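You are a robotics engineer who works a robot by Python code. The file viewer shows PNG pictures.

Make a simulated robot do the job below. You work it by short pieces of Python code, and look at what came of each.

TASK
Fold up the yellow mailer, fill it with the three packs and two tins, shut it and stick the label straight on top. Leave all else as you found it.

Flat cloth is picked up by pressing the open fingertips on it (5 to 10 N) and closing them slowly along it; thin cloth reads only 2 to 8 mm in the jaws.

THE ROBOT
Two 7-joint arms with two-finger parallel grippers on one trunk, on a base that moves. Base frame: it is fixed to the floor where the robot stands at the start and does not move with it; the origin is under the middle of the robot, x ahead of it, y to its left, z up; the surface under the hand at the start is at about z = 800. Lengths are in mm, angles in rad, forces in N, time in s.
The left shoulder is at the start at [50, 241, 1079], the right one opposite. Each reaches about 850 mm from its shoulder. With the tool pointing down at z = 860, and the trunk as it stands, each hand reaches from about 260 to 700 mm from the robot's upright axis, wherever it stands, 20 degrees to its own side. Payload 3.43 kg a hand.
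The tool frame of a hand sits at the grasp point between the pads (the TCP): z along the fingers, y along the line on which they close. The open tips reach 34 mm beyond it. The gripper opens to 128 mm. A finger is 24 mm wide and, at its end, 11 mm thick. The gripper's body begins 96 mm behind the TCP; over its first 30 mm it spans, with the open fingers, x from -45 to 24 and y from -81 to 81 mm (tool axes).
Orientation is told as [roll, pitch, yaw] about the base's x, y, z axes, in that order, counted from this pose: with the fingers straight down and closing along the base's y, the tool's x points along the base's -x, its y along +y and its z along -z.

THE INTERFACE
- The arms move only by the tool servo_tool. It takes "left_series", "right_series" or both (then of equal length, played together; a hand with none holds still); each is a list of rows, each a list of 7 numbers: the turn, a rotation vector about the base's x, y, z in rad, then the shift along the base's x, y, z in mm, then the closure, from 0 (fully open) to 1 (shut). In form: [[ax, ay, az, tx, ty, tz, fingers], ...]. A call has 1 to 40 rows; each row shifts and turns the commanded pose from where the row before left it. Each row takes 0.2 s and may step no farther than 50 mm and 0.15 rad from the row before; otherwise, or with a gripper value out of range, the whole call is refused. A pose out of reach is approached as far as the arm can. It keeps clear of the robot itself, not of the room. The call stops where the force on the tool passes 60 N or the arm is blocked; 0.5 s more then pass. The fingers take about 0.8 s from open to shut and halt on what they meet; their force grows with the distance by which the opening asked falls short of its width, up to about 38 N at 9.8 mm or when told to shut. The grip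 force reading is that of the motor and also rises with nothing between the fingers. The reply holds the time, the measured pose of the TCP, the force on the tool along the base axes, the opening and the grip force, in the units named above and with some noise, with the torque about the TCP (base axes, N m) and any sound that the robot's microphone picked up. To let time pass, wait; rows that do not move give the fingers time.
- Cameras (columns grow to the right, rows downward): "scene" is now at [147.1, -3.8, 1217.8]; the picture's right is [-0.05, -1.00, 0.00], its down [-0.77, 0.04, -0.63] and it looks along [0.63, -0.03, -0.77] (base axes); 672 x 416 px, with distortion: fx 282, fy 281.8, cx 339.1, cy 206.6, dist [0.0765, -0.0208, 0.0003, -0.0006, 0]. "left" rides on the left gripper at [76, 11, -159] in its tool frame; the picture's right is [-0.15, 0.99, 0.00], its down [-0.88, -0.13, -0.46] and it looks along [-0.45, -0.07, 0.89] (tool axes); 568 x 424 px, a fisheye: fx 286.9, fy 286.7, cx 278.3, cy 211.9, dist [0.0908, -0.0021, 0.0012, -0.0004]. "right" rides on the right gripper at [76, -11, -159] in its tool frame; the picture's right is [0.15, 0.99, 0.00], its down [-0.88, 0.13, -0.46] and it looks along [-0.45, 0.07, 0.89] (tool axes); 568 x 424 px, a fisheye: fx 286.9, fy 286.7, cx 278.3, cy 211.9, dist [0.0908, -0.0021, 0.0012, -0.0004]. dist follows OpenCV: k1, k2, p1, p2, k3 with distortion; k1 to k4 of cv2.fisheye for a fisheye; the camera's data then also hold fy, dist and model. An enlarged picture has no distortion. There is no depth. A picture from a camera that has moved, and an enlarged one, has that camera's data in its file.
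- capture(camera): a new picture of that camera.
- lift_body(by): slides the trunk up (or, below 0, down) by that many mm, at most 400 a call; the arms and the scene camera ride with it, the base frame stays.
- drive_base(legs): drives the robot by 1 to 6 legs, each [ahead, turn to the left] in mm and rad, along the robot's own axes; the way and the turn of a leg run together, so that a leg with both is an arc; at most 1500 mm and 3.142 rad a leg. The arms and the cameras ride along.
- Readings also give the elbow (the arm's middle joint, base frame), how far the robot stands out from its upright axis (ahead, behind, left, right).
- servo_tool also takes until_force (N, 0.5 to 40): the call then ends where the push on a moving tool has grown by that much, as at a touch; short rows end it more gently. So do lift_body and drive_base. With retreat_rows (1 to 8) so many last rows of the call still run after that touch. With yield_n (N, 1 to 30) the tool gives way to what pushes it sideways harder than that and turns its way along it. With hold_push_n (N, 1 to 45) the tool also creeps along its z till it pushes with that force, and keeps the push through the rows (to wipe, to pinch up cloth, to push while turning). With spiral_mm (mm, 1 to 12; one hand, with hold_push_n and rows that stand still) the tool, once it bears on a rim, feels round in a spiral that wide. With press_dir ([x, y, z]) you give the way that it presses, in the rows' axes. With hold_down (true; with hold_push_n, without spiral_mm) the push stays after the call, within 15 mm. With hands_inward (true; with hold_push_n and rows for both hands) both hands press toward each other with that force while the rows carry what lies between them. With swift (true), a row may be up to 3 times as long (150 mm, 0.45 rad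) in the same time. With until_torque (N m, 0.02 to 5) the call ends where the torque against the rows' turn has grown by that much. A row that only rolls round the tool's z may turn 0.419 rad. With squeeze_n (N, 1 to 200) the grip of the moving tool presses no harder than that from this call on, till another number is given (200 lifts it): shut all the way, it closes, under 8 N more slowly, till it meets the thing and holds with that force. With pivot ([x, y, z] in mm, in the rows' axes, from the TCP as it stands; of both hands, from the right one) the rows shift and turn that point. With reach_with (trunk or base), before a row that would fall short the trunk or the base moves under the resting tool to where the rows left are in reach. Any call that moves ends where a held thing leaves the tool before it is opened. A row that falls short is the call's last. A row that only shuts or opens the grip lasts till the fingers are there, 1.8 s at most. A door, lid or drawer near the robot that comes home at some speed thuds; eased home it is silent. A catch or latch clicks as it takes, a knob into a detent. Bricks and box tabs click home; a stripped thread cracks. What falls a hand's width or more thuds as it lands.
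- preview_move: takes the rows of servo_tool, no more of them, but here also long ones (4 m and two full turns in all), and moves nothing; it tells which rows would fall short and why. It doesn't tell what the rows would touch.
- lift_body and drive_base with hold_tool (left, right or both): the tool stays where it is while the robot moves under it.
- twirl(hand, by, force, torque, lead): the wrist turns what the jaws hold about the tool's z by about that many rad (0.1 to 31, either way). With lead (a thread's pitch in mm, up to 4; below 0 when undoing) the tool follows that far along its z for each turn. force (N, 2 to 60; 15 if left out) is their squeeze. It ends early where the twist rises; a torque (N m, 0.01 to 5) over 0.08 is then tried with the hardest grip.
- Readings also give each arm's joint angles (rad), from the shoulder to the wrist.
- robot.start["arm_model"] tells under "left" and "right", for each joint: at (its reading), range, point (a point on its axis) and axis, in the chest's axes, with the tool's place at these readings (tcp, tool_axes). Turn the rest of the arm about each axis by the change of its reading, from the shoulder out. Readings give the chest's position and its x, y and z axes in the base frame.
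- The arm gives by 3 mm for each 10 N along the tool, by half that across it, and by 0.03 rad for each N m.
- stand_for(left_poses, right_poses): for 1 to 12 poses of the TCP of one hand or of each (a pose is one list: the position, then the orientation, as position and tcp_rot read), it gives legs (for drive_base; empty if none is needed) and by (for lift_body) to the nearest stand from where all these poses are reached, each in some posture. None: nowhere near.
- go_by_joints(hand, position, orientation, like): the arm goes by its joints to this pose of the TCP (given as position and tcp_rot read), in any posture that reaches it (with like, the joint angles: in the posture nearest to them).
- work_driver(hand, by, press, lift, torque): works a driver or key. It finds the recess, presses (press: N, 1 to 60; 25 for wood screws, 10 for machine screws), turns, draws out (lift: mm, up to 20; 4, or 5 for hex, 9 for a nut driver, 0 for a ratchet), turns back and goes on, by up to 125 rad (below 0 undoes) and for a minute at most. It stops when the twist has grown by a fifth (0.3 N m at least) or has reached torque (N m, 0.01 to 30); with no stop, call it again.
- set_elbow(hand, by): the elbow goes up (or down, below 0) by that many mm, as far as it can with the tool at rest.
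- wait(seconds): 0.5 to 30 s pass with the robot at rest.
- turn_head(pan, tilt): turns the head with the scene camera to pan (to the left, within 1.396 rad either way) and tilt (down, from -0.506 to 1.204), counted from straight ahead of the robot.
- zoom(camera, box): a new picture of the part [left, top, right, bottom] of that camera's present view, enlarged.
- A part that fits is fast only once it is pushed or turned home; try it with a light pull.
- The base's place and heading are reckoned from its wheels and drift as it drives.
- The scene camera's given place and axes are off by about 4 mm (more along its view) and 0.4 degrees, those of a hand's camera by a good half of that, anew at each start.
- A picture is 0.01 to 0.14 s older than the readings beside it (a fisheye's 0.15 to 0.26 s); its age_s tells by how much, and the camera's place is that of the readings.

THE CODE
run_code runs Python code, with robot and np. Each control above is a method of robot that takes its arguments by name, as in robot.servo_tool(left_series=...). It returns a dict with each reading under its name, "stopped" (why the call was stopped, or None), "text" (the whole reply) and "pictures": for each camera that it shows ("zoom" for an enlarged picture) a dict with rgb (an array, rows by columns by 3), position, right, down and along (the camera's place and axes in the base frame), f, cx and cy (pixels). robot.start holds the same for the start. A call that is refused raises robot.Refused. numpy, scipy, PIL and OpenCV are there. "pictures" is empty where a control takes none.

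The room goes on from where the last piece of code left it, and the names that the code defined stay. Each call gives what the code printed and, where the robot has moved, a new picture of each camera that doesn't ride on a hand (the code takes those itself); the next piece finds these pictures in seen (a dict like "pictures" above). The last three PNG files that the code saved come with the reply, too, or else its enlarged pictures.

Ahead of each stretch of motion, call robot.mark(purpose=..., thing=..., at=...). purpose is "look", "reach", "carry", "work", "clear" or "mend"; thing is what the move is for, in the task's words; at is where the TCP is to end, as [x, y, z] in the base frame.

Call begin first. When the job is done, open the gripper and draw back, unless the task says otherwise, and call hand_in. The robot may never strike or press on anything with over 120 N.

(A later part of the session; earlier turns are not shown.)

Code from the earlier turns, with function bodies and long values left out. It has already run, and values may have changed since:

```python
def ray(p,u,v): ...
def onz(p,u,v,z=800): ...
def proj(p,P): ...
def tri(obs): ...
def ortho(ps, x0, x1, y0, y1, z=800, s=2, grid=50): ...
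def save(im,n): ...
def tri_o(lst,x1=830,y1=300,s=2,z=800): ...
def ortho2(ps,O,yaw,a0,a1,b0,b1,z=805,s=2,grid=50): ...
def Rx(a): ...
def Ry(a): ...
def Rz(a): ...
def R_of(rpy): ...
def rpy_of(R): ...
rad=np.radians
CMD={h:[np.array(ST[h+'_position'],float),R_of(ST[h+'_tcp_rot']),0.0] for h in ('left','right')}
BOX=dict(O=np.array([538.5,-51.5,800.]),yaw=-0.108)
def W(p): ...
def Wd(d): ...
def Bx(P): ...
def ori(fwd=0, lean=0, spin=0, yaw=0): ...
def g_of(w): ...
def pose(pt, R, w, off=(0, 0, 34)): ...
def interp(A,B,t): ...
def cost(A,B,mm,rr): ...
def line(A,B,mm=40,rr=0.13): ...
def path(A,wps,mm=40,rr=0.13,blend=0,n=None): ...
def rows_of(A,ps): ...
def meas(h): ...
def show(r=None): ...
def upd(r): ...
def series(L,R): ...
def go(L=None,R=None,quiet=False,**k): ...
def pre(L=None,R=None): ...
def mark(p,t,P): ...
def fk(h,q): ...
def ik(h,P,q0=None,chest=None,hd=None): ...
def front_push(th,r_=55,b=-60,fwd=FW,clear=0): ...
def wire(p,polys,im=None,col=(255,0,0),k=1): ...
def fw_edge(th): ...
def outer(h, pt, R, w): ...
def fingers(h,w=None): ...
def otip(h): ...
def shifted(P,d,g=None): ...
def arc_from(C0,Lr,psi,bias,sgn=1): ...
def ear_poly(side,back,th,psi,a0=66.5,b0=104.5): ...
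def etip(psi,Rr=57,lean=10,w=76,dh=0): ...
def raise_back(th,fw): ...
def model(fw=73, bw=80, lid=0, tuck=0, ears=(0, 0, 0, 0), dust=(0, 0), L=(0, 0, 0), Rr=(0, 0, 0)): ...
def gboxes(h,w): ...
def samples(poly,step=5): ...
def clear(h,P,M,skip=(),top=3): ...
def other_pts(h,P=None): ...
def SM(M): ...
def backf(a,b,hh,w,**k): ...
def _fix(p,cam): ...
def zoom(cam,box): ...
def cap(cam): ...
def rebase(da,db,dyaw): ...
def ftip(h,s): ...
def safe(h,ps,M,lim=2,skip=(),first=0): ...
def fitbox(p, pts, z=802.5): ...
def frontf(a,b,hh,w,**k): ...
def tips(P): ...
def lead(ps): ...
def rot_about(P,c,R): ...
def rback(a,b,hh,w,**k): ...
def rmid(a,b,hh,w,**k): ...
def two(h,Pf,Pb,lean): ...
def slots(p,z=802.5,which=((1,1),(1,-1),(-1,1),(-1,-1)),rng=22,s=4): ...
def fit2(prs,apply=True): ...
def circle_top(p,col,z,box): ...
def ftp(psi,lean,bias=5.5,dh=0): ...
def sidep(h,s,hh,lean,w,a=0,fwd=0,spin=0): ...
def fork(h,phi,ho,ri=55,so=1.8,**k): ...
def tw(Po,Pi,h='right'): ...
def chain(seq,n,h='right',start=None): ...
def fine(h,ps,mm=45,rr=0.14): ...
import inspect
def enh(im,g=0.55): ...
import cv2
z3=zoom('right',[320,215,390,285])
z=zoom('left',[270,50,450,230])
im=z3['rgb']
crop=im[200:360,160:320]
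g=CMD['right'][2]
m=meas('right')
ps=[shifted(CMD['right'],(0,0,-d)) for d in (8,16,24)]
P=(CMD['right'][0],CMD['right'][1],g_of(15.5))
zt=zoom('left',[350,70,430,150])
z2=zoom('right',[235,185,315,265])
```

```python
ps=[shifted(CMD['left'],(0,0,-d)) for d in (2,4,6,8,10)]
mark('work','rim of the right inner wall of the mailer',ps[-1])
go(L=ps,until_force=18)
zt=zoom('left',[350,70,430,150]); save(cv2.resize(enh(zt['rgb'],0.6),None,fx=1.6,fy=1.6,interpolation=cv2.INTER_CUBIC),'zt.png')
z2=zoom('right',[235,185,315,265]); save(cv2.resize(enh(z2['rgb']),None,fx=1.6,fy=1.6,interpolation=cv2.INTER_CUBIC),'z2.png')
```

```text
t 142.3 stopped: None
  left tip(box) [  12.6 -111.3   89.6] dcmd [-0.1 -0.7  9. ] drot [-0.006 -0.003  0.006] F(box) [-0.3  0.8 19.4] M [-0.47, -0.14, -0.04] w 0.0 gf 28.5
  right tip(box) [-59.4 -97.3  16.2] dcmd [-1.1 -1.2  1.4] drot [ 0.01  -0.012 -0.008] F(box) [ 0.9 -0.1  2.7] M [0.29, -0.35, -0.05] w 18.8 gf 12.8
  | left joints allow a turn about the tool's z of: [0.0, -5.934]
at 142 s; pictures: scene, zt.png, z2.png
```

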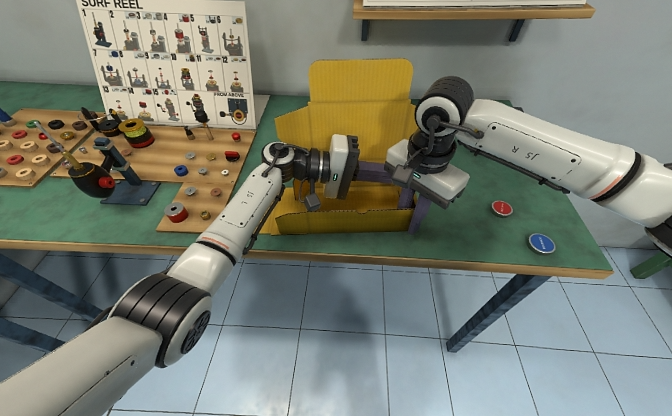

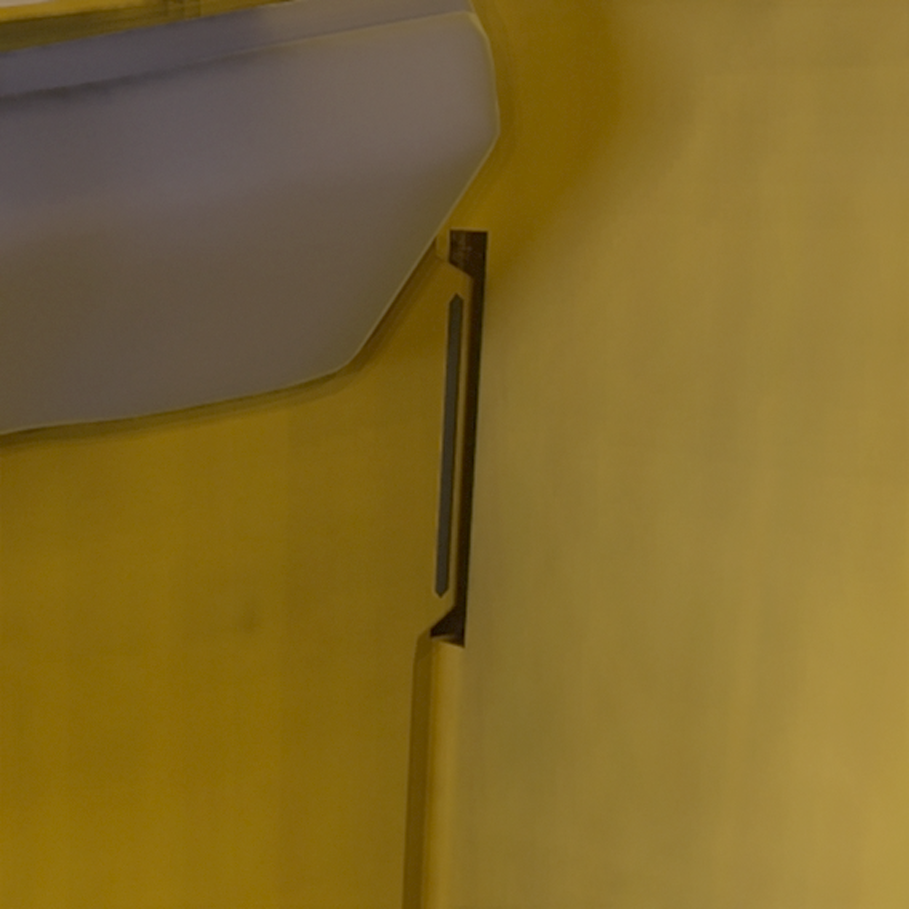

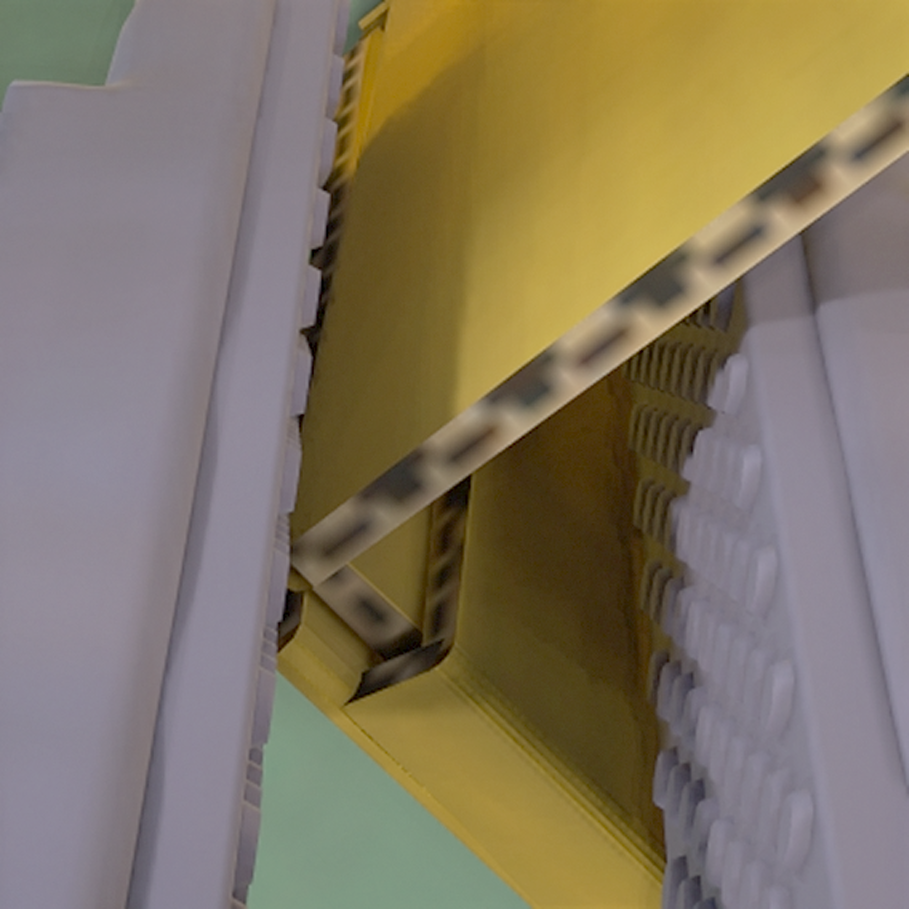

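```python
Pr=(CMD['right'][0],CMD['right'][1],g_of(19.0))
ps=[shifted(CMD['left'],(0,0,-d)) for d in (0,0,2,4,6,8,10)]
mark('work','rim of the right inner wall of the mailer',ps[-1])
go(L=ps,R=[Pr]*len(ps),until_force=22)
zt=zoom('left',[350,70,430,150]); save(cv2.resize(enh(zt['rgb'],0.6),None,fx=1.6,fy=1.6,interpolation=cv2.INTER_CUBIC),'zt.png')
z2=zoom('right',[235,185,315,265]); save(cv2.resize(enh(z2['rgb']),None,fx=1.6,fy=1.6,interpolation=cv2.INTER_CUBIC),'z2.png')
```

```text
t 144.7 stopped: None
  left tip(box) [  13.8 -110.9   89.8] dcmd [ 0.8 -0.2 18.6] drot [-0.022 -0.002  0.016] F(box) [ 1.3 -1.3 29.1] M [-0.74, -0.28, 0.03] w 0.0 gf 28.2
  right tip(box) [-59.5 -97.1  14.7] dcmd [-1.2 -0.8 -0.1] drot [ 0.006 -0.012 -0.003] F(box) [-0.1  2.4 -0.4] M [0.22, -0.31, -0.05] w 20.1 gf 6.1
  | left joints allow a turn about the tool's z of: [0.0, -5.934]
  | right joints allow a turn about the tool's z of: [4.363, -1.745]
at 145 s; pictures: scene, zt.png, z2.png
```

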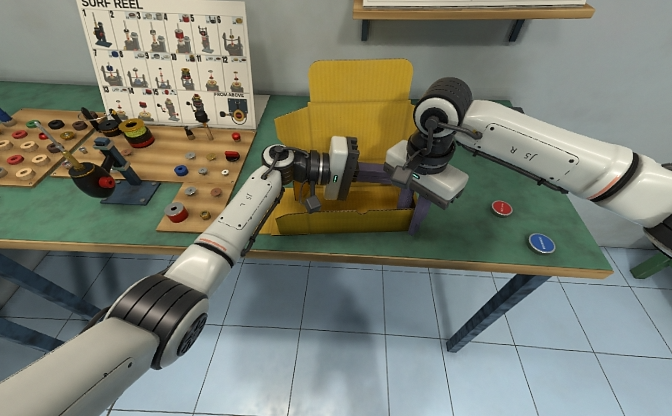

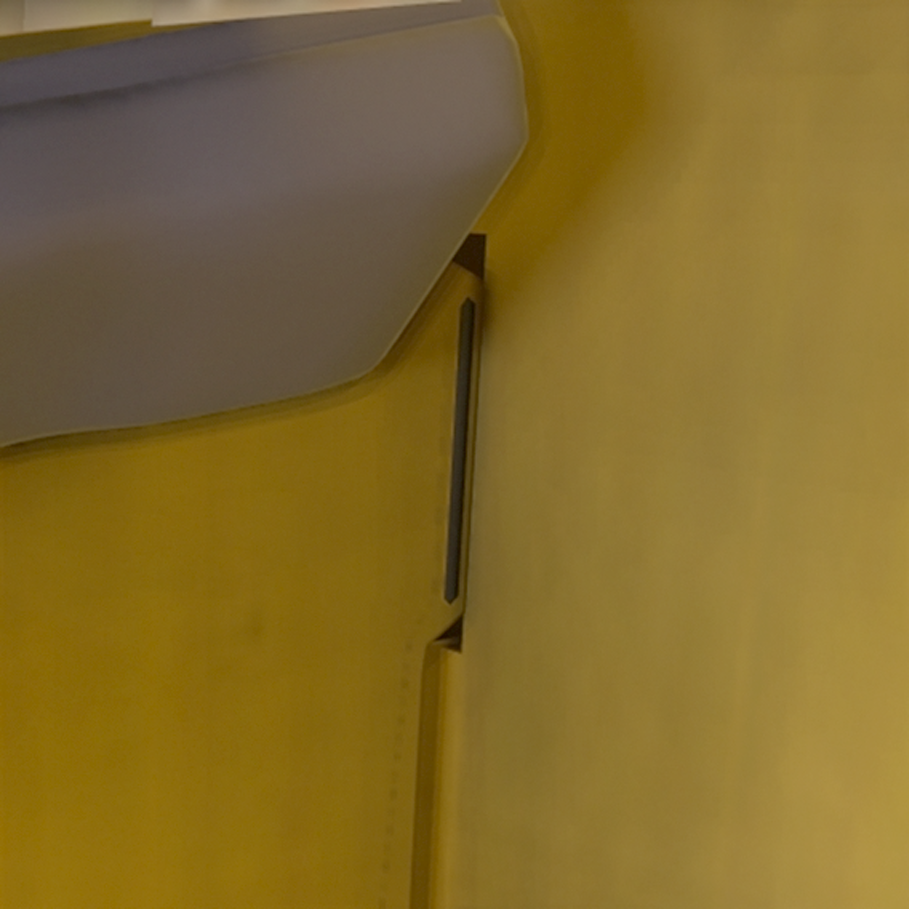

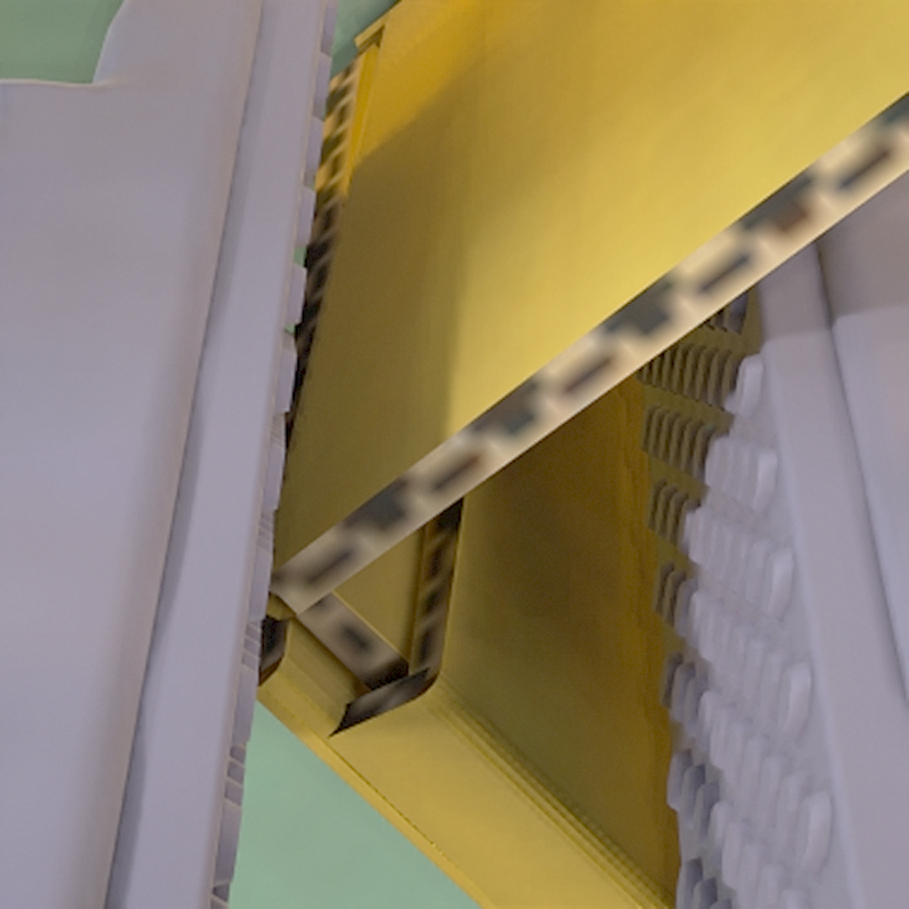

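```python
sc=cap('scene')
M=model(fw=90,bw=89,ears=(0,88,55,88),Rr=(90,63,117))
A=CMD['left']
P1=shifted(A,(0,6,42))
P2=pose((13,30,118),ori(0,-45,0),30)
P3=pose((14,124,100),ori(8,0,0),72)
P4=pose((15,124,42),ori(8,0,0),72)
ps=fine('left',path(A,[P1,P2,P3,P4],mm=40,rr=0.13,blend=20))
M['other']=other_pts('right')
for P in ps: print(tips(P),clear('left',P,M))
pre(L=ps)
z=zoom('scene',[220,40,460,260]); save(wire(z,{k:v for k,v in M.items() if k!='other'}),'z.png')
```

```text
[[12.0, -101.0, 107.0], [12.0, -101.0, 106.0]] [(3, 'other', 'fin-'), (6, 'be1', 'hous'), (10, 'd1', 'wrist')]
[[13.0, -74.0, 117.0], [13.0, -72.0, 110.0]] [(2, 'other', 'tip-'), (4, 'other', 'fin-'), (11, 'd1', 'plug')]
[[13.0, -48.0, 120.0], [13.0, -42.0, 108.0]] [(6, 'other', 'tip-'), (11, 'd1', 'plug'), (11, 'd1', 'wrist')]
[[13.0, -21.0, 124.0], [13.0, -10.0, 107.0]] [(11, 'd1', 'plug'), (11, 'lid', 'plug'), (12, 'tuck', 'plug')]
[[13.0, 4.0, 127.0], [13.0, 22.0, 107.0]] [(12, 'd1', 'plug'), (17, 'tuck', 'plug'), (18, 'lid', 'plug')]
[[13.0, 22.0, 126.0], [13.0, 46.0, 104.0]] [(22, 'd1', 'plug'), (24, 'tuck', 'plug'), (29, 'tuck', 'hous')]
[[13.0, 34.0, 123.0], [13.0, 67.0, 101.0]] [(27, 'tuck', 'plug'), (32, 'tuck', 'hous'), (33, 'd1', 'plug')]
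[[13.0, 45.0, 119.0], [14.0, 86.0, 98.0]] [(29, 'tuck', 'plug'), (35, 'be1', 'tip+'), (35, 'tuck', 'hous')]
[[13.0, 55.0, 115.0], [14.0, 105.0, 96.0]] [(23, 'be1', 'tip+'), (30, 'tuck', 'plug'), (38, 'tuck', 'hous')]
[[13.0, 66.0, 110.0], [14.0, 124.0, 96.0]] [(24, 'be1', 'tip+'), (31, 'tuck', 'plug'), (40, 'tuck', 'hous')]
[[14.0, 77.0, 103.0], [14.0, 143.0, 96.0]] [(30, 'be1', 'tip+'), (32, 'tuck', 'plug'), (42, 'd1', 'tip+')]
[[14.0, 88.0, 81.0], [14.0, 160.0, 81.0]] [(27, 'be1', 'tip+'), (33, 'tuck', 'plug'), (34, 'lid', 'plug')]
[[15.0, 88.0, 42.0], [15.0, 160.0, 42.0]] [(21, 'be1', 'tip+'), (28, 'd1', 'plug'), (30, 'lid', 'plug')]
every row is in reach
Traceback (most recent call last):
  File "code99", line 12, in <module>
    z=zoom('scene',[220,40,460,260]); save(wire(z,{k:v for k,v in M.items() if k!='other'}),'z.png')
                                           ~~~~^^^^^^^^^^^^^^^^^^^^^^^^^^^^^^^^^^^^^^^^^^^^
  File "code11", line 7, in wire
    for t in np.linspace(0,1,8): pts.append(W(np.array(poly[i])*(1-t)+np.array(poly[i+1])*t))
                                              ~~~~~~~~~~~~~~~~~^^~~~~
numpy._core._exceptions._UFuncNoLoopError: ufunc 'multiply' did not contain a loop with signature matching types (dtype('<U1'), dtype('float64')) -> None
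at 145 s; pictures: scene, 408_zoom.png
```

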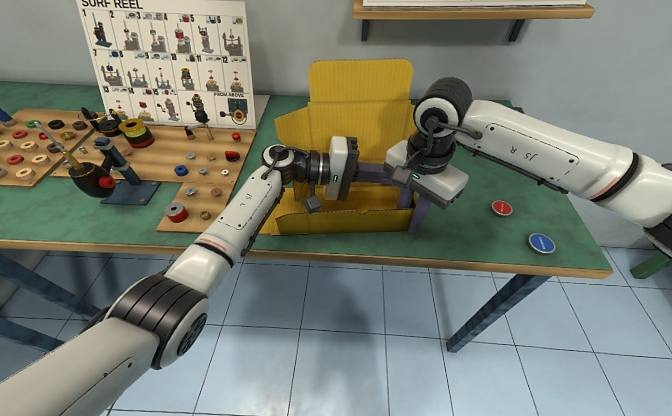

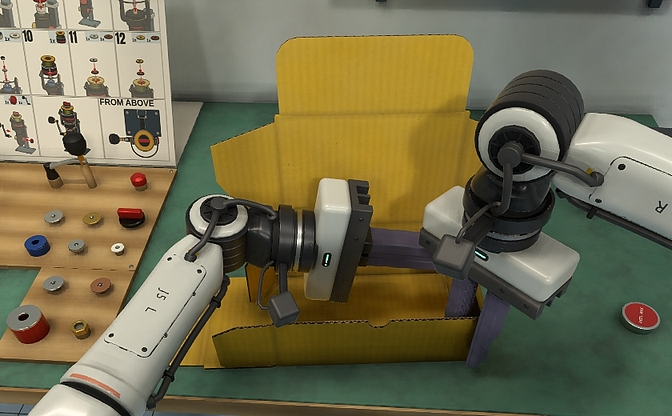

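```python
P1=shifted(A,(0,3,27))
P1b=pose((13,-55,104),ori(0,-68,0),0)
P2=pose((13,25,114),ori(0,-47,0),24)
P3=pose((14,124,98),ori(8,0,0),72)
ps=fine('left',[P1]+path(P1,[P1b,P2,P3],mm=40,rr=0.13,blend=20))
for P in ps: print(tips(P),clear('left',P,M))
if safe('left',ps,M,lim=2):
    mark('reach','back-left ear of the mailer',P3)
    go(L=ps)
    pl=cap('left'); save(pl['rgb'],'l.png')
    z=zoom('scene',[220,100,460,260]); save(z['rgb'],'z.png')
```

```text
[[12.0, -108.0, 97.0], [12.0, -108.0, 97.0]] [(4, 'i-1', 'tip+'), (4, 'o-1', 'tip+'), (10, 'd1', 'wrist')]
[[13.0, -73.0, 102.0], [13.0, -73.0, 102.0]] [(1, 'be1', 'hous'), (10, 'd1', 'wrist'), (10, 'lid', 'plug')]
[[13.0, -43.0, 107.0], [13.0, -41.0, 104.0]] [(11, 'd1', 'plug'), (11, 'd1', 'wrist'), (11, 'lid', 'plug')]
[[13.0, -18.0, 114.0], [13.0, -11.0, 104.0]] [(11, 'd1', 'plug'), (11, 'lid', 'plug'), (13, 'tuck', 'plug')]
[[13.0, 6.0, 120.0], [13.0, 19.0, 104.0]] [(11, 'd1', 'plug'), (16, 'lid', 'plug'), (17, 'tuck', 'plug')]
[[13.0, 21.0, 120.0], [13.0, 42.0, 101.0]] [(18, 'd1', 'plug'), (23, 'tuck', 'plug'), (26, 'lid', 'plug')]
[[13.0, 33.0, 119.0], [13.0, 62.0, 98.0]] [(27, 'tuck', 'plug'), (28, 'd1', 'plug'), (31, 'tuck', 'hous')]
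[[13.0, 44.0, 115.0], [14.0, 82.0, 95.0]] [(28, 'tuck', 'plug'), (34, 'tuck', 'hous'), (36, 'be1', 'tip+')]
[[13.0, 54.0, 112.0], [14.0, 101.0, 93.0]] [(22, 'be1', 'tip+'), (30, 'tuck', 'plug'), (37, 'tuck', 'hous')]
[[13.0, 65.0, 108.0], [14.0, 121.0, 93.0]] [(20, 'be1', 'tip+'), (31, 'tuck', 'plug'), (40, 'tuck', 'hous')]
[[14.0, 76.0, 103.0], [14.0, 141.0, 95.0]] [(28, 'be1', 'tip+'), (32, 'tuck', 'plug'), (42, 'd1', 'tip+')]
[[14.0, 88.0, 98.0], [14.0, 160.0, 98.0]] [(34, 'tuck', 'plug'), (41, 'be1', 'tip+'), (42, 'lid', 'tip-')]
[(4, 'i-1', 'tip+'), (1, 'be1', 'hous'), (11, 'd1', 'plug'), (11, 'd1', 'plug'), (11, 'd1', 'plug'), (18, 'd1', 'plug'), (27, 'tuck', 'plug'), (28, 'tuck', 'plug'), (22, 'be1', 'tip+'), (20, 'be1', 'tip+'), (28, 'be1', 'tip+'), (34, 'tuck', 'plug')]
every row is in reach
at 145 s; pictures: scene
```

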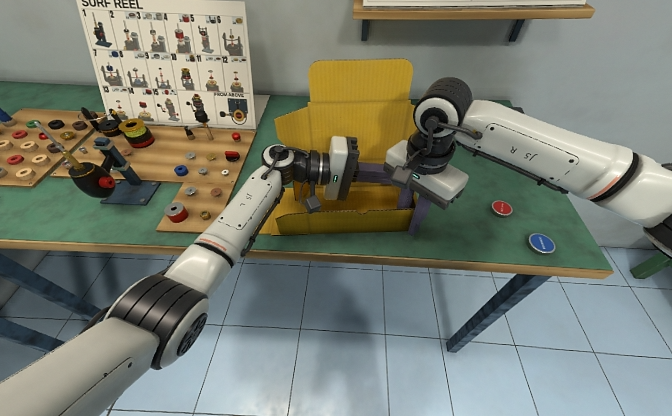

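```python
P1=pose((12,-107,97),ori(0,-73,0),0)
P1b=pose((13,-62,103),ori(0,-61,0),0)
P2=pose((13,25,110),ori(0,-42,0),24)
ps=fine('left',[P1]+path(P1,[P1b,P2,P3],mm=40,rr=0.13,blend=20))
if safe('left',ps,M,lim=2):
    mark('reach','back-left ear of the mailer',P3)
    go(L=ps)
    pl=cap('left'); save(pl['rgb'],'l.png')
    z=zoom('scene',[220,100,460,260]); save(z['rgb'],'z.png')
```

```text
[(5, 'i-1', 'tip+'), (3, 'other', 'fin-'), (11, 'd1', 'plug'), (11, 'd1', 'plug'), (12, 'd1', 'plug'), (19, 'tuck', 'plug'), (22, 'tuck', 'plug'), (25, 'tuck', 'plug'), (19, 'be1', 'tip+'), (26, 'be1', 'tip+'), (34, 'tuck', 'plug')]
every row is in reach
t 147.9 stopped: None
  left tip(box) [ 11.5 128.   97.4] dcmd [-2.7  2.9 -0.7] drot [ 0.028 -0.008  0.033] F(box) [ 0.1 -0.2 -0.9] M [0.01, -0.02, -0.02] w 71.6 gf 0.1
  right tip(box) [-59.2 -98.4  15. ] dcmd [-0.6 -2.   0.2] drot [ 0.003 -0.002  0.   ] F(box) [0. 0. 1.] M [0.15, -0.09, 0.01] w 19.2 gf 3.0
  | left joints allow a turn about the tool's z of: [0.873, -5.236]
at 148 s; pictures: scene, l.png, z.png
```

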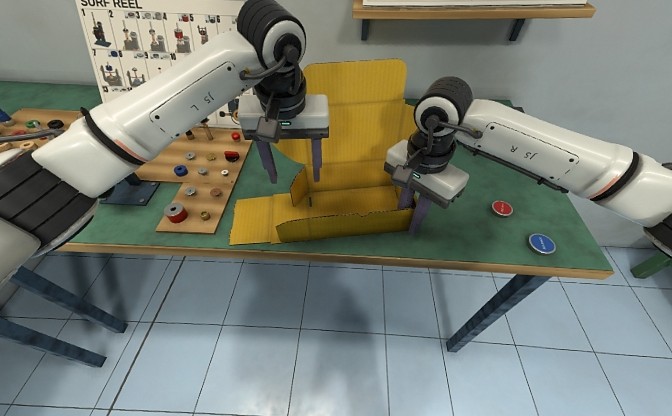

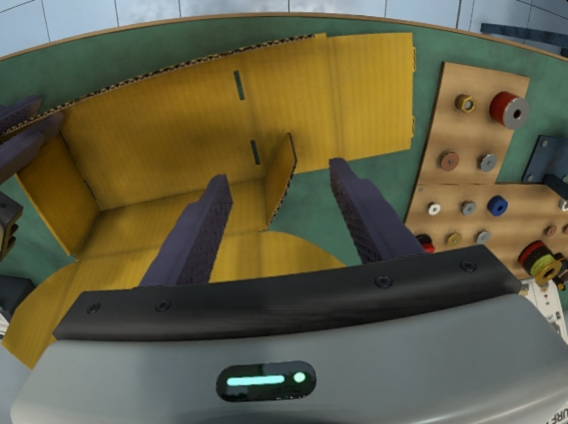

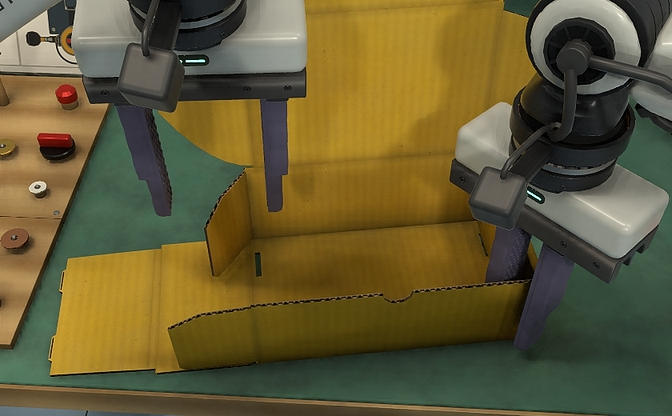

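```python
z=zoom('left',[10,90,130,270]); save(enh(z['rgb'],0.6),'z.png')
zs=zoom('left',[200,20,440,200]); 
o=ortho2([pl],BOX['O'],BOX['yaw'],-110,110,-130,300,z=802.5,s=3,grid=20); save(o,'o.png')
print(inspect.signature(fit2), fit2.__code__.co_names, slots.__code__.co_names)
try: print(slots(pl,which=((1,1),(-1,1))))
except Exception as e: print(e)
```

```text
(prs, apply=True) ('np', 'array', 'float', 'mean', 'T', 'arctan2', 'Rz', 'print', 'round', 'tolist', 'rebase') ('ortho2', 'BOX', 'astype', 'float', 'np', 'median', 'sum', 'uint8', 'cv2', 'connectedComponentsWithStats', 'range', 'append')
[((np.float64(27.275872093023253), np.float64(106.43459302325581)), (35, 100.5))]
at 148 s; pictures: z.png, o.png
```

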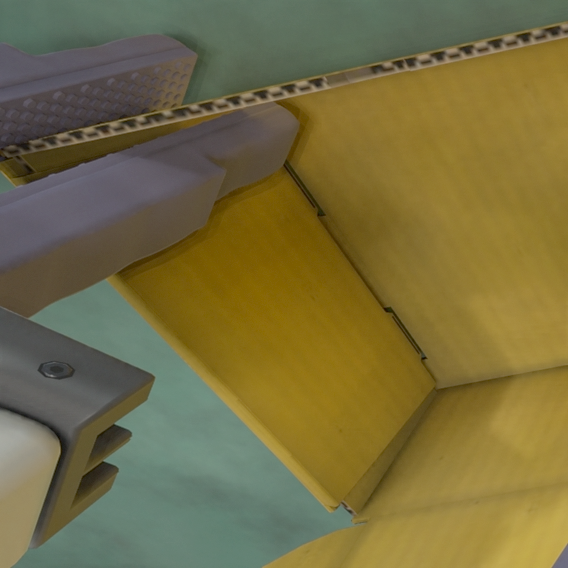

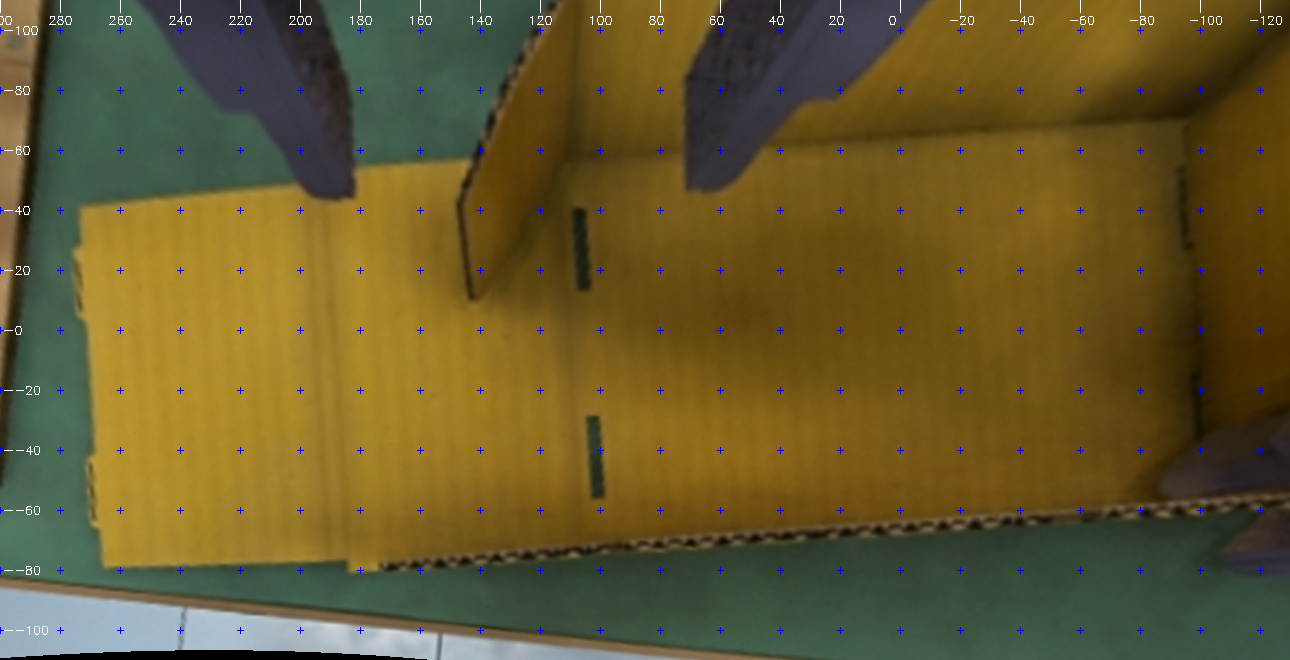

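```python
fit2([((27.3,106.4),(35,100.5)),((-42.3,101.6),(-35,100.5)),((40.5,-94.5),(35,-100.5))])
print(BOX)
za=zoom('left',[55,225,105,275]); save(cv2.resize(enh(za['rgb'],0.55),None,fx=1.6,fy=1.6,interpolation=cv2.INTER_CUBIC),'za.png')
zb=zoom('left',[65,160,125,230]); save(cv2.resize(enh(zb['rgb'],0.55),None,fx=1.6,fy=1.6,interpolation=cv2.INTER_CUBIC),'zb.png')
zc=zoom('right',[235,185,385,335]); save(cv2.resize(enh(zc['rgb'],0.55),None,fx=1.6,fy=1.6,interpolation=cv2.INTER_CUBIC),'zc.png')
print(Bx(za['position']),za['f'],zb['f'],Bx(zc['position']),zc['f'])
import os; print(sorted(os.listdir('/workdir/runs/start0/'))[-60:])
```

```text
fit [-1.   3.6] 0.0652 res [[-0.1, 0.2], [0.1, -0.1], [-0.0, -0.1]]
{'O': array([539.57739347, -60.85729582, 800.        ]), 'yaw': np.float64(0.0505151411698659)}
[-79.08850801 131.21564503 274.42078222] 2118.9 1926.3 [-117.09624622  -40.69404268  207.60018049] 1007.4
['.link', '.mark', '.new', '.shown', 'a.png', 'b.png', 'c.png', 'd.png', 'e.png', 'f.png', 'l.png', 'now.json', 'o.png', 'pics', 'printed.txt', 'r.png', 's.png', 'z.png', 'z0.png', 'z1.png', 'z2.png', 'z3.png', 'za.png', 'zb.png', 'zc.png', 'zr.png', 'zt.png']
at 148 s; pictures: za.png, zb.png, zc.png
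```

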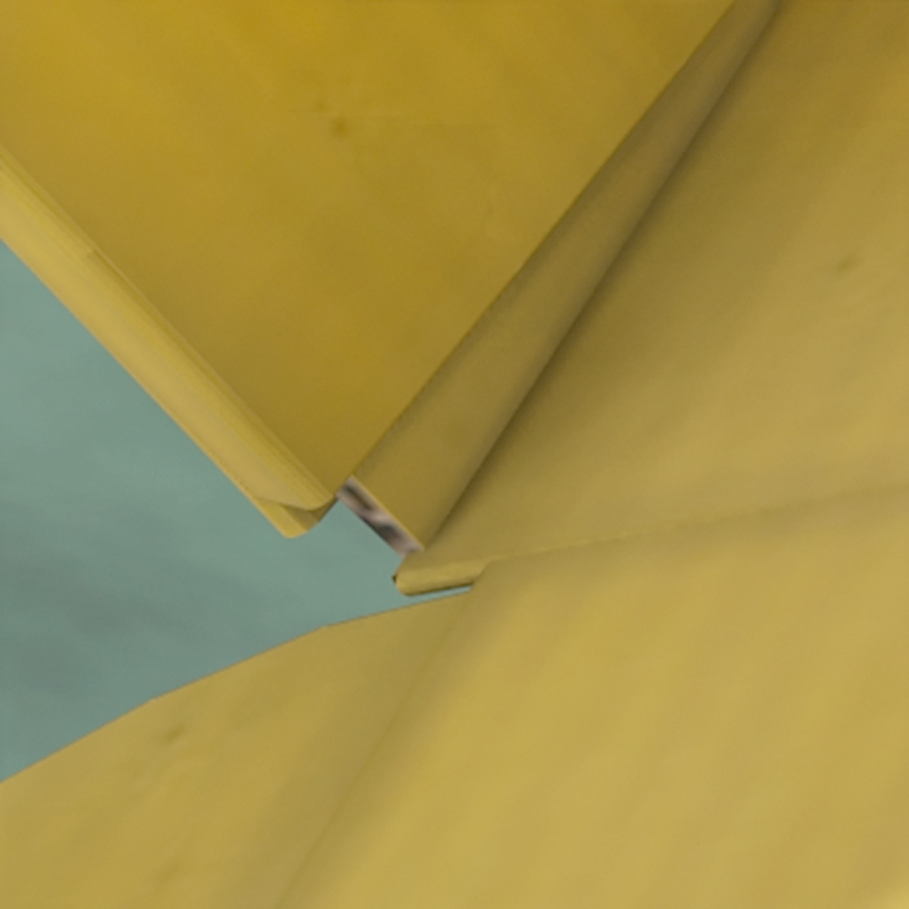

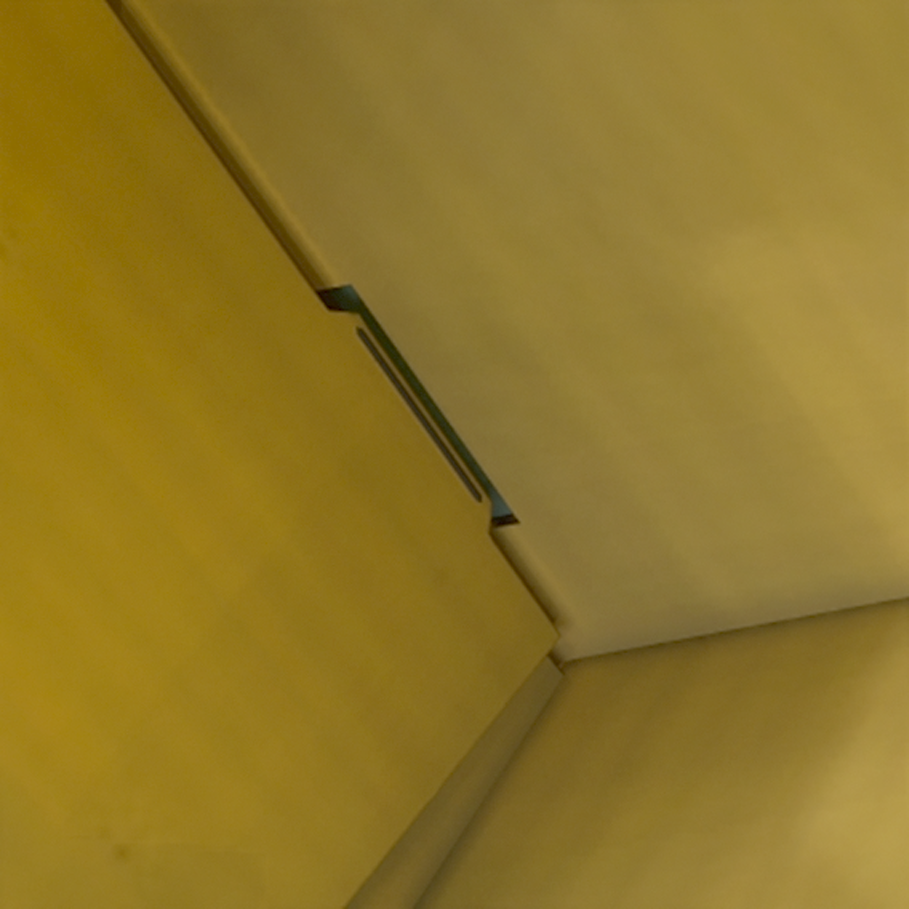

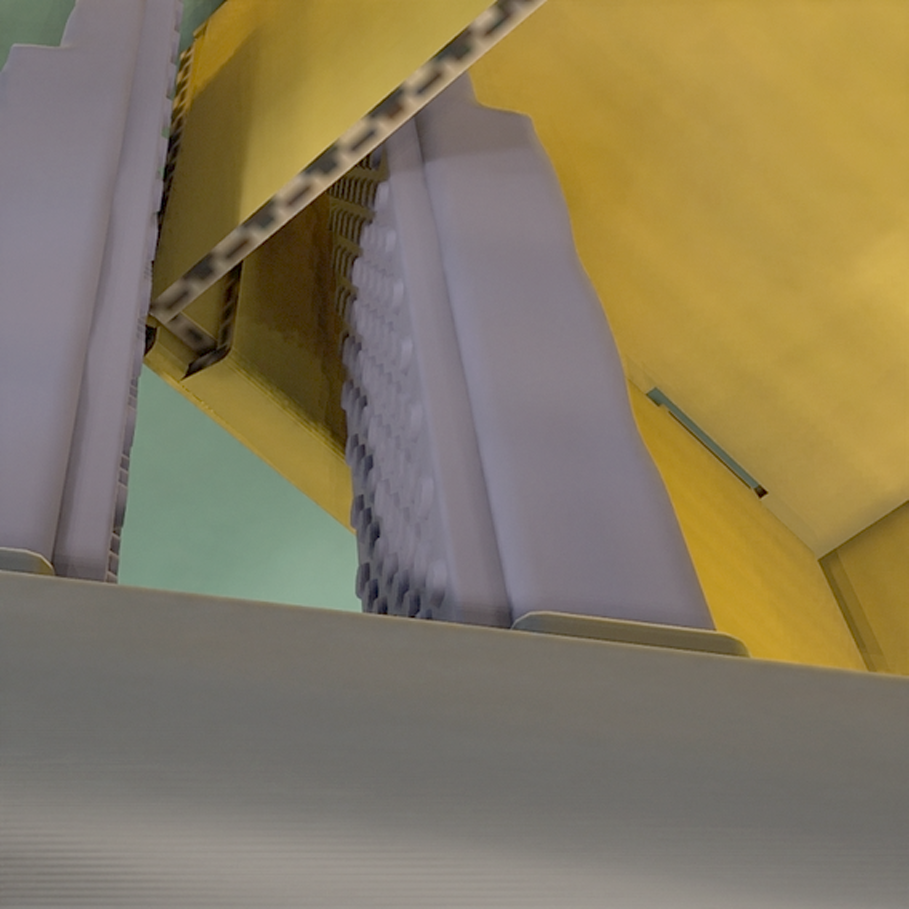

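```python
M=model(fw=90,bw=83.6,ears=(0,88,59,88),Rr=(90,63,117)); M['other']=other_pts('right')
A=CMD['left']; print(tips(A))
P4=pose((21,120,62),ori(8,0,0),68)
P5=pose((24,118,40),ori(8,0,0),60)
P6=pose((24,110,38),ori(8,0,0),24)
P7=pose((24,104,38),ori(8,0,0),0)
ps=fine('left',[P4,P5,P6,P7])
for P in ps: print(tips(P),clear('left',P,M))
if safe('left',ps,M,lim=2,skip=('be1',)):
    mark('reach','back-left ear of the mailer',P7)
    go(L=ps+[P7])
    z=zoom('right',[300,205,400,305]); save(cv2.resize(enh(z['rgb'],0.55),None,fx=1.6,fy=1.6,interpolation=cv2.INTER_CUBIC),'z.png')
    pl=cap('left'); save(pl['rgb'],'l.png')
```

```text
[[20.0, 83.0, 98.0], [25.0, 155.0, 98.0]]
[[21.0, 86.0, 62.0], [21.0, 154.0, 62.0]] [(18, 'be1', 'tip+'), (36, 'be1', 'tip-'), (40, 'b', 'tip-')]
[[24.0, 88.0, 40.0], [24.0, 148.0, 40.0]] [(12, 'be1', 'tip+'), (21, 'be1', 'fin+'), (31, 'be1', 'tip-')]
[[24.0, 93.0, 39.0], [24.0, 135.0, 39.0]] [(-1, 'be1', 'tip+'), (14, 'be1', 'fin+'), (27, 'be1', 'tip-')]
[[24.0, 98.0, 38.0], [24.0, 122.0, 38.0]] [(-4, 'be1', 'tip+'), (11, 'be1', 'fin+'), (23, 'be1', 'tip-')]
[[24.0, 104.0, 38.0], [24.0, 104.0, 38.0]] [(8, 'be1', 'tip+'), (12, 'be1', 'fin+'), (18, 'be1', 'tip-')]
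[(40, 'b', 'tip-'), (34, 'b', 'tip-'), (34, 'b', 'tip-'), (34, 'b', 'tip-'), (34, 'b', 'tip+')]
every row is in reach
t 149.2 stopped: None
  left tip(box) [ 21.9 103.7  35.5] dcmd [-2.5 -0.9 -2.6] drot [ 0.014 -0.012  0.026] F(box) [-2.6 -1.9  0.7] M [-0.43, -0.1, -0.11] w 1.9 gf 37.6
  right tip(box) [-63.7 -95.1  15.3] dcmd [0.3 0.8 0.5] drot [ 0.007 -0.004  0.001] F(box) [1.5 4.6 1.6] M [0.19, -0.12, 0.01] w 19.1 gf 2.3
  | left joints allow a turn about the tool's z of: [0.873, -5.411]
at 149 s; pictures: scene, z.png, l.png
```

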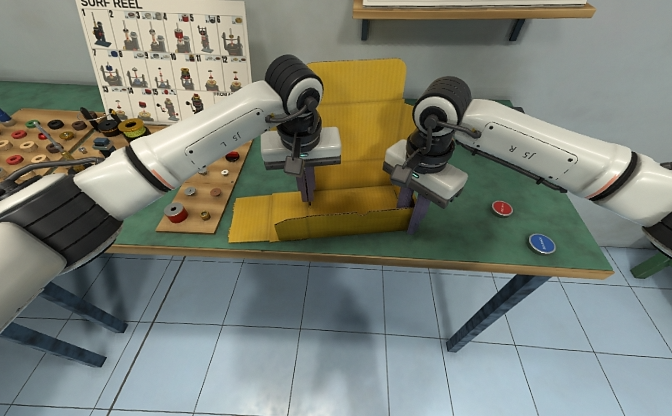

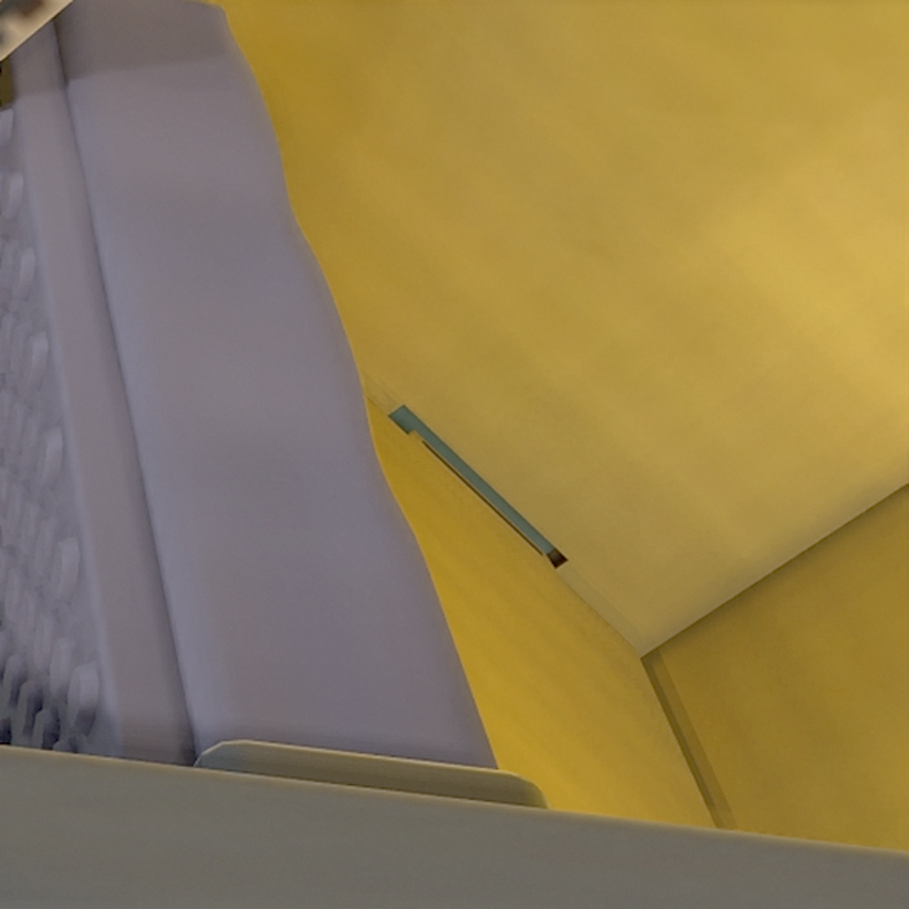

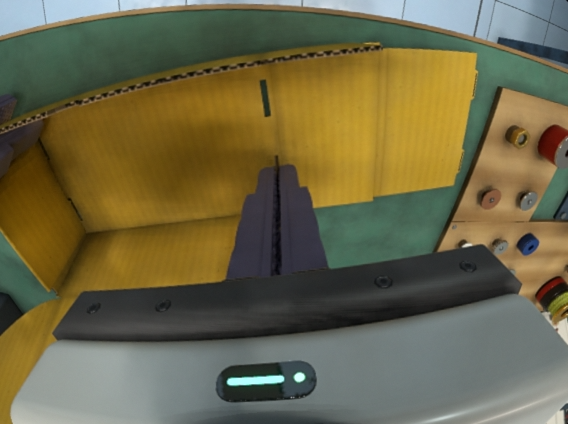

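```python
def Rb(t): return Rz(BOX['yaw'])@Ry(t)@Rz(-BOX['yaw'])
A=CMD['left']; c=W((66,104,1.25))
ps=[shifted(rot_about(A,c,Rb(-rad(t))),(0,0,-d)) for t,d in ((2,1),(4,2),(6,4),(7.5,6))]
print([tips(P)[0] for P in ps])
mark('work','back wall of the mailer',ps[-1])
go(L=ps,until_force=25)
za=zoom('left',[15,190,135,310]); save(cv2.resize(enh(za['rgb'],0.55),None,fx=1.6,fy=1.6,interpolation=cv2.INTER_CUBIC),'za.png')
z2=zoom('right',[235,185,315,265]); save(cv2.resize(enh(z2['rgb']),None,fx=1.6,fy=1.6,interpolation=cv2.INTER_CUBIC),'z2.png')
```

```text
[[23.0, 104.0, 36.0], [22.0, 104.0, 33.0], [20.0, 104.0, 29.0], [20.0, 104.0, 26.0]]
t 150.5 stopped: None
  left tip(box) [ 16.9 103.2  29. ] dcmd [-3.1 -1.2  2.6] drot [ 0.005 -0.012  0.033] F(box) [-2.7 -2.5  5.2] M [-0.4, 0.07, -0.09] w 1.9 gf 38.0
  right tip(box) [-63.8 -96.7  13. ] dcmd [ 0.3 -0.7 -1.8] drot [ 0.006 -0.003  0.001] F(box) [ 3.2  2.2 -0.1] M [0.13, -0.1, 0.02] w 19.2 gf 2.9
  | left joints allow a turn about the tool's z of: [1.222, -5.236]
at 150 s; pictures: scene, za.png, z2.png
```

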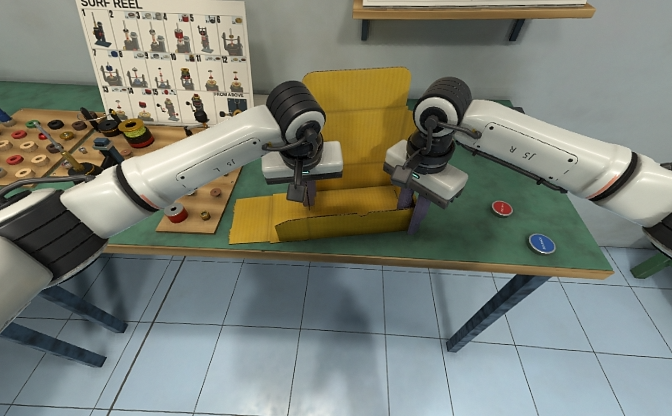

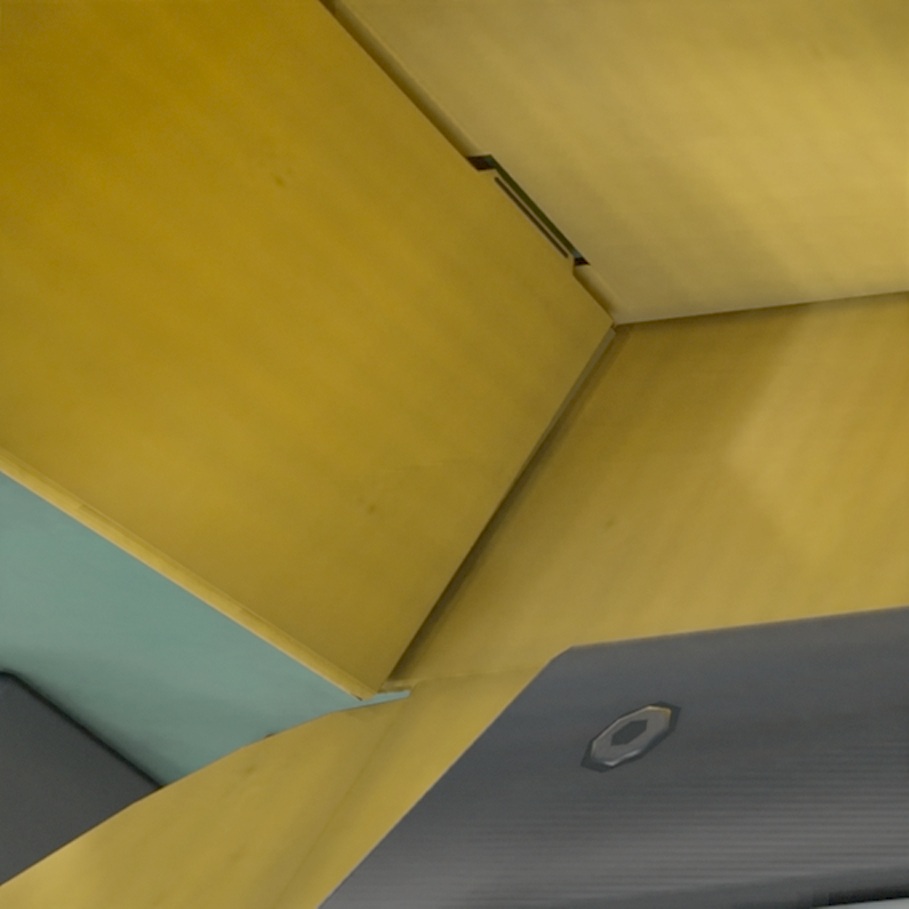

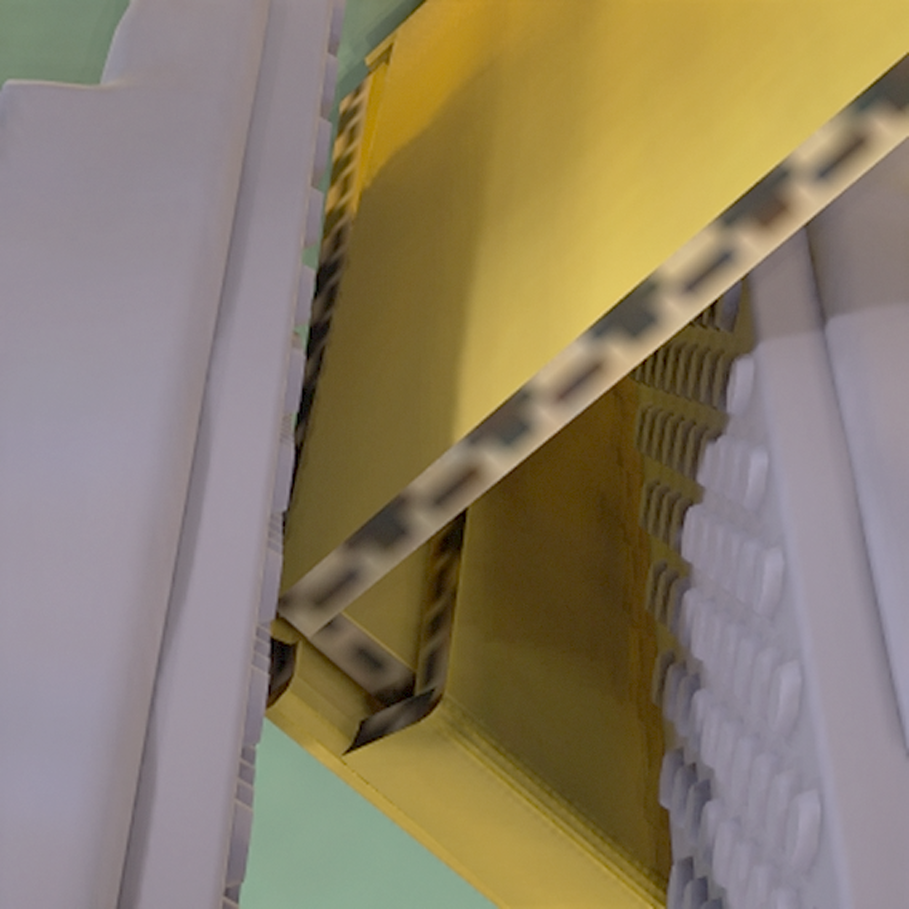

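```python
m=meas('right')
A=(CMD['right'][0],CMD['right'][1],g_of(15.3))
ps=[A,A]+[shifted(A,(0,0,-d)) for d in (3,6,9,12,15,18)]
mark('work','right inner wall of the mailer',ps[-1])
go(R=ps,until_force=35)
za=zoom('left',[15,110,135,310]); save(cv2.resize(enh(za['rgb'],0.55),None,fx=1.8,fy=1.8,interpolation=cv2.INTER_CUBIC),'za.png')
z2=zoom('right',[235,185,315,265]); save(cv2.resize(enh(z2['rgb']),None,fx=1.6,fy=1.6,interpolation=cv2.INTER_CUBIC),'z2.png')
```

```text
t 153.0 stopped: None
  left tip(box) [ 16.7 103.5  28.7] dcmd [-3.3 -1.   2.3] drot [ 0.005 -0.015  0.032] F(box) [ 0.4 -2.6  3.2] M [-0.44, 0.0, -0.18] w 1.9 gf 37.9
  right tip(box) [-62.6 -95.8   5.3] dcmd [ 1.  -0.1  8.5] drot [ 0.011 -0.017  0.003] F(box) [-4.4  2.  18. ] M [0.21, -0.46, -0.07] w 18.7 gf 13.2
  | right joints allow a turn about the tool's z of: [4.363, -1.745]
at 153 s; pictures: scene, za.png, z2.png
```

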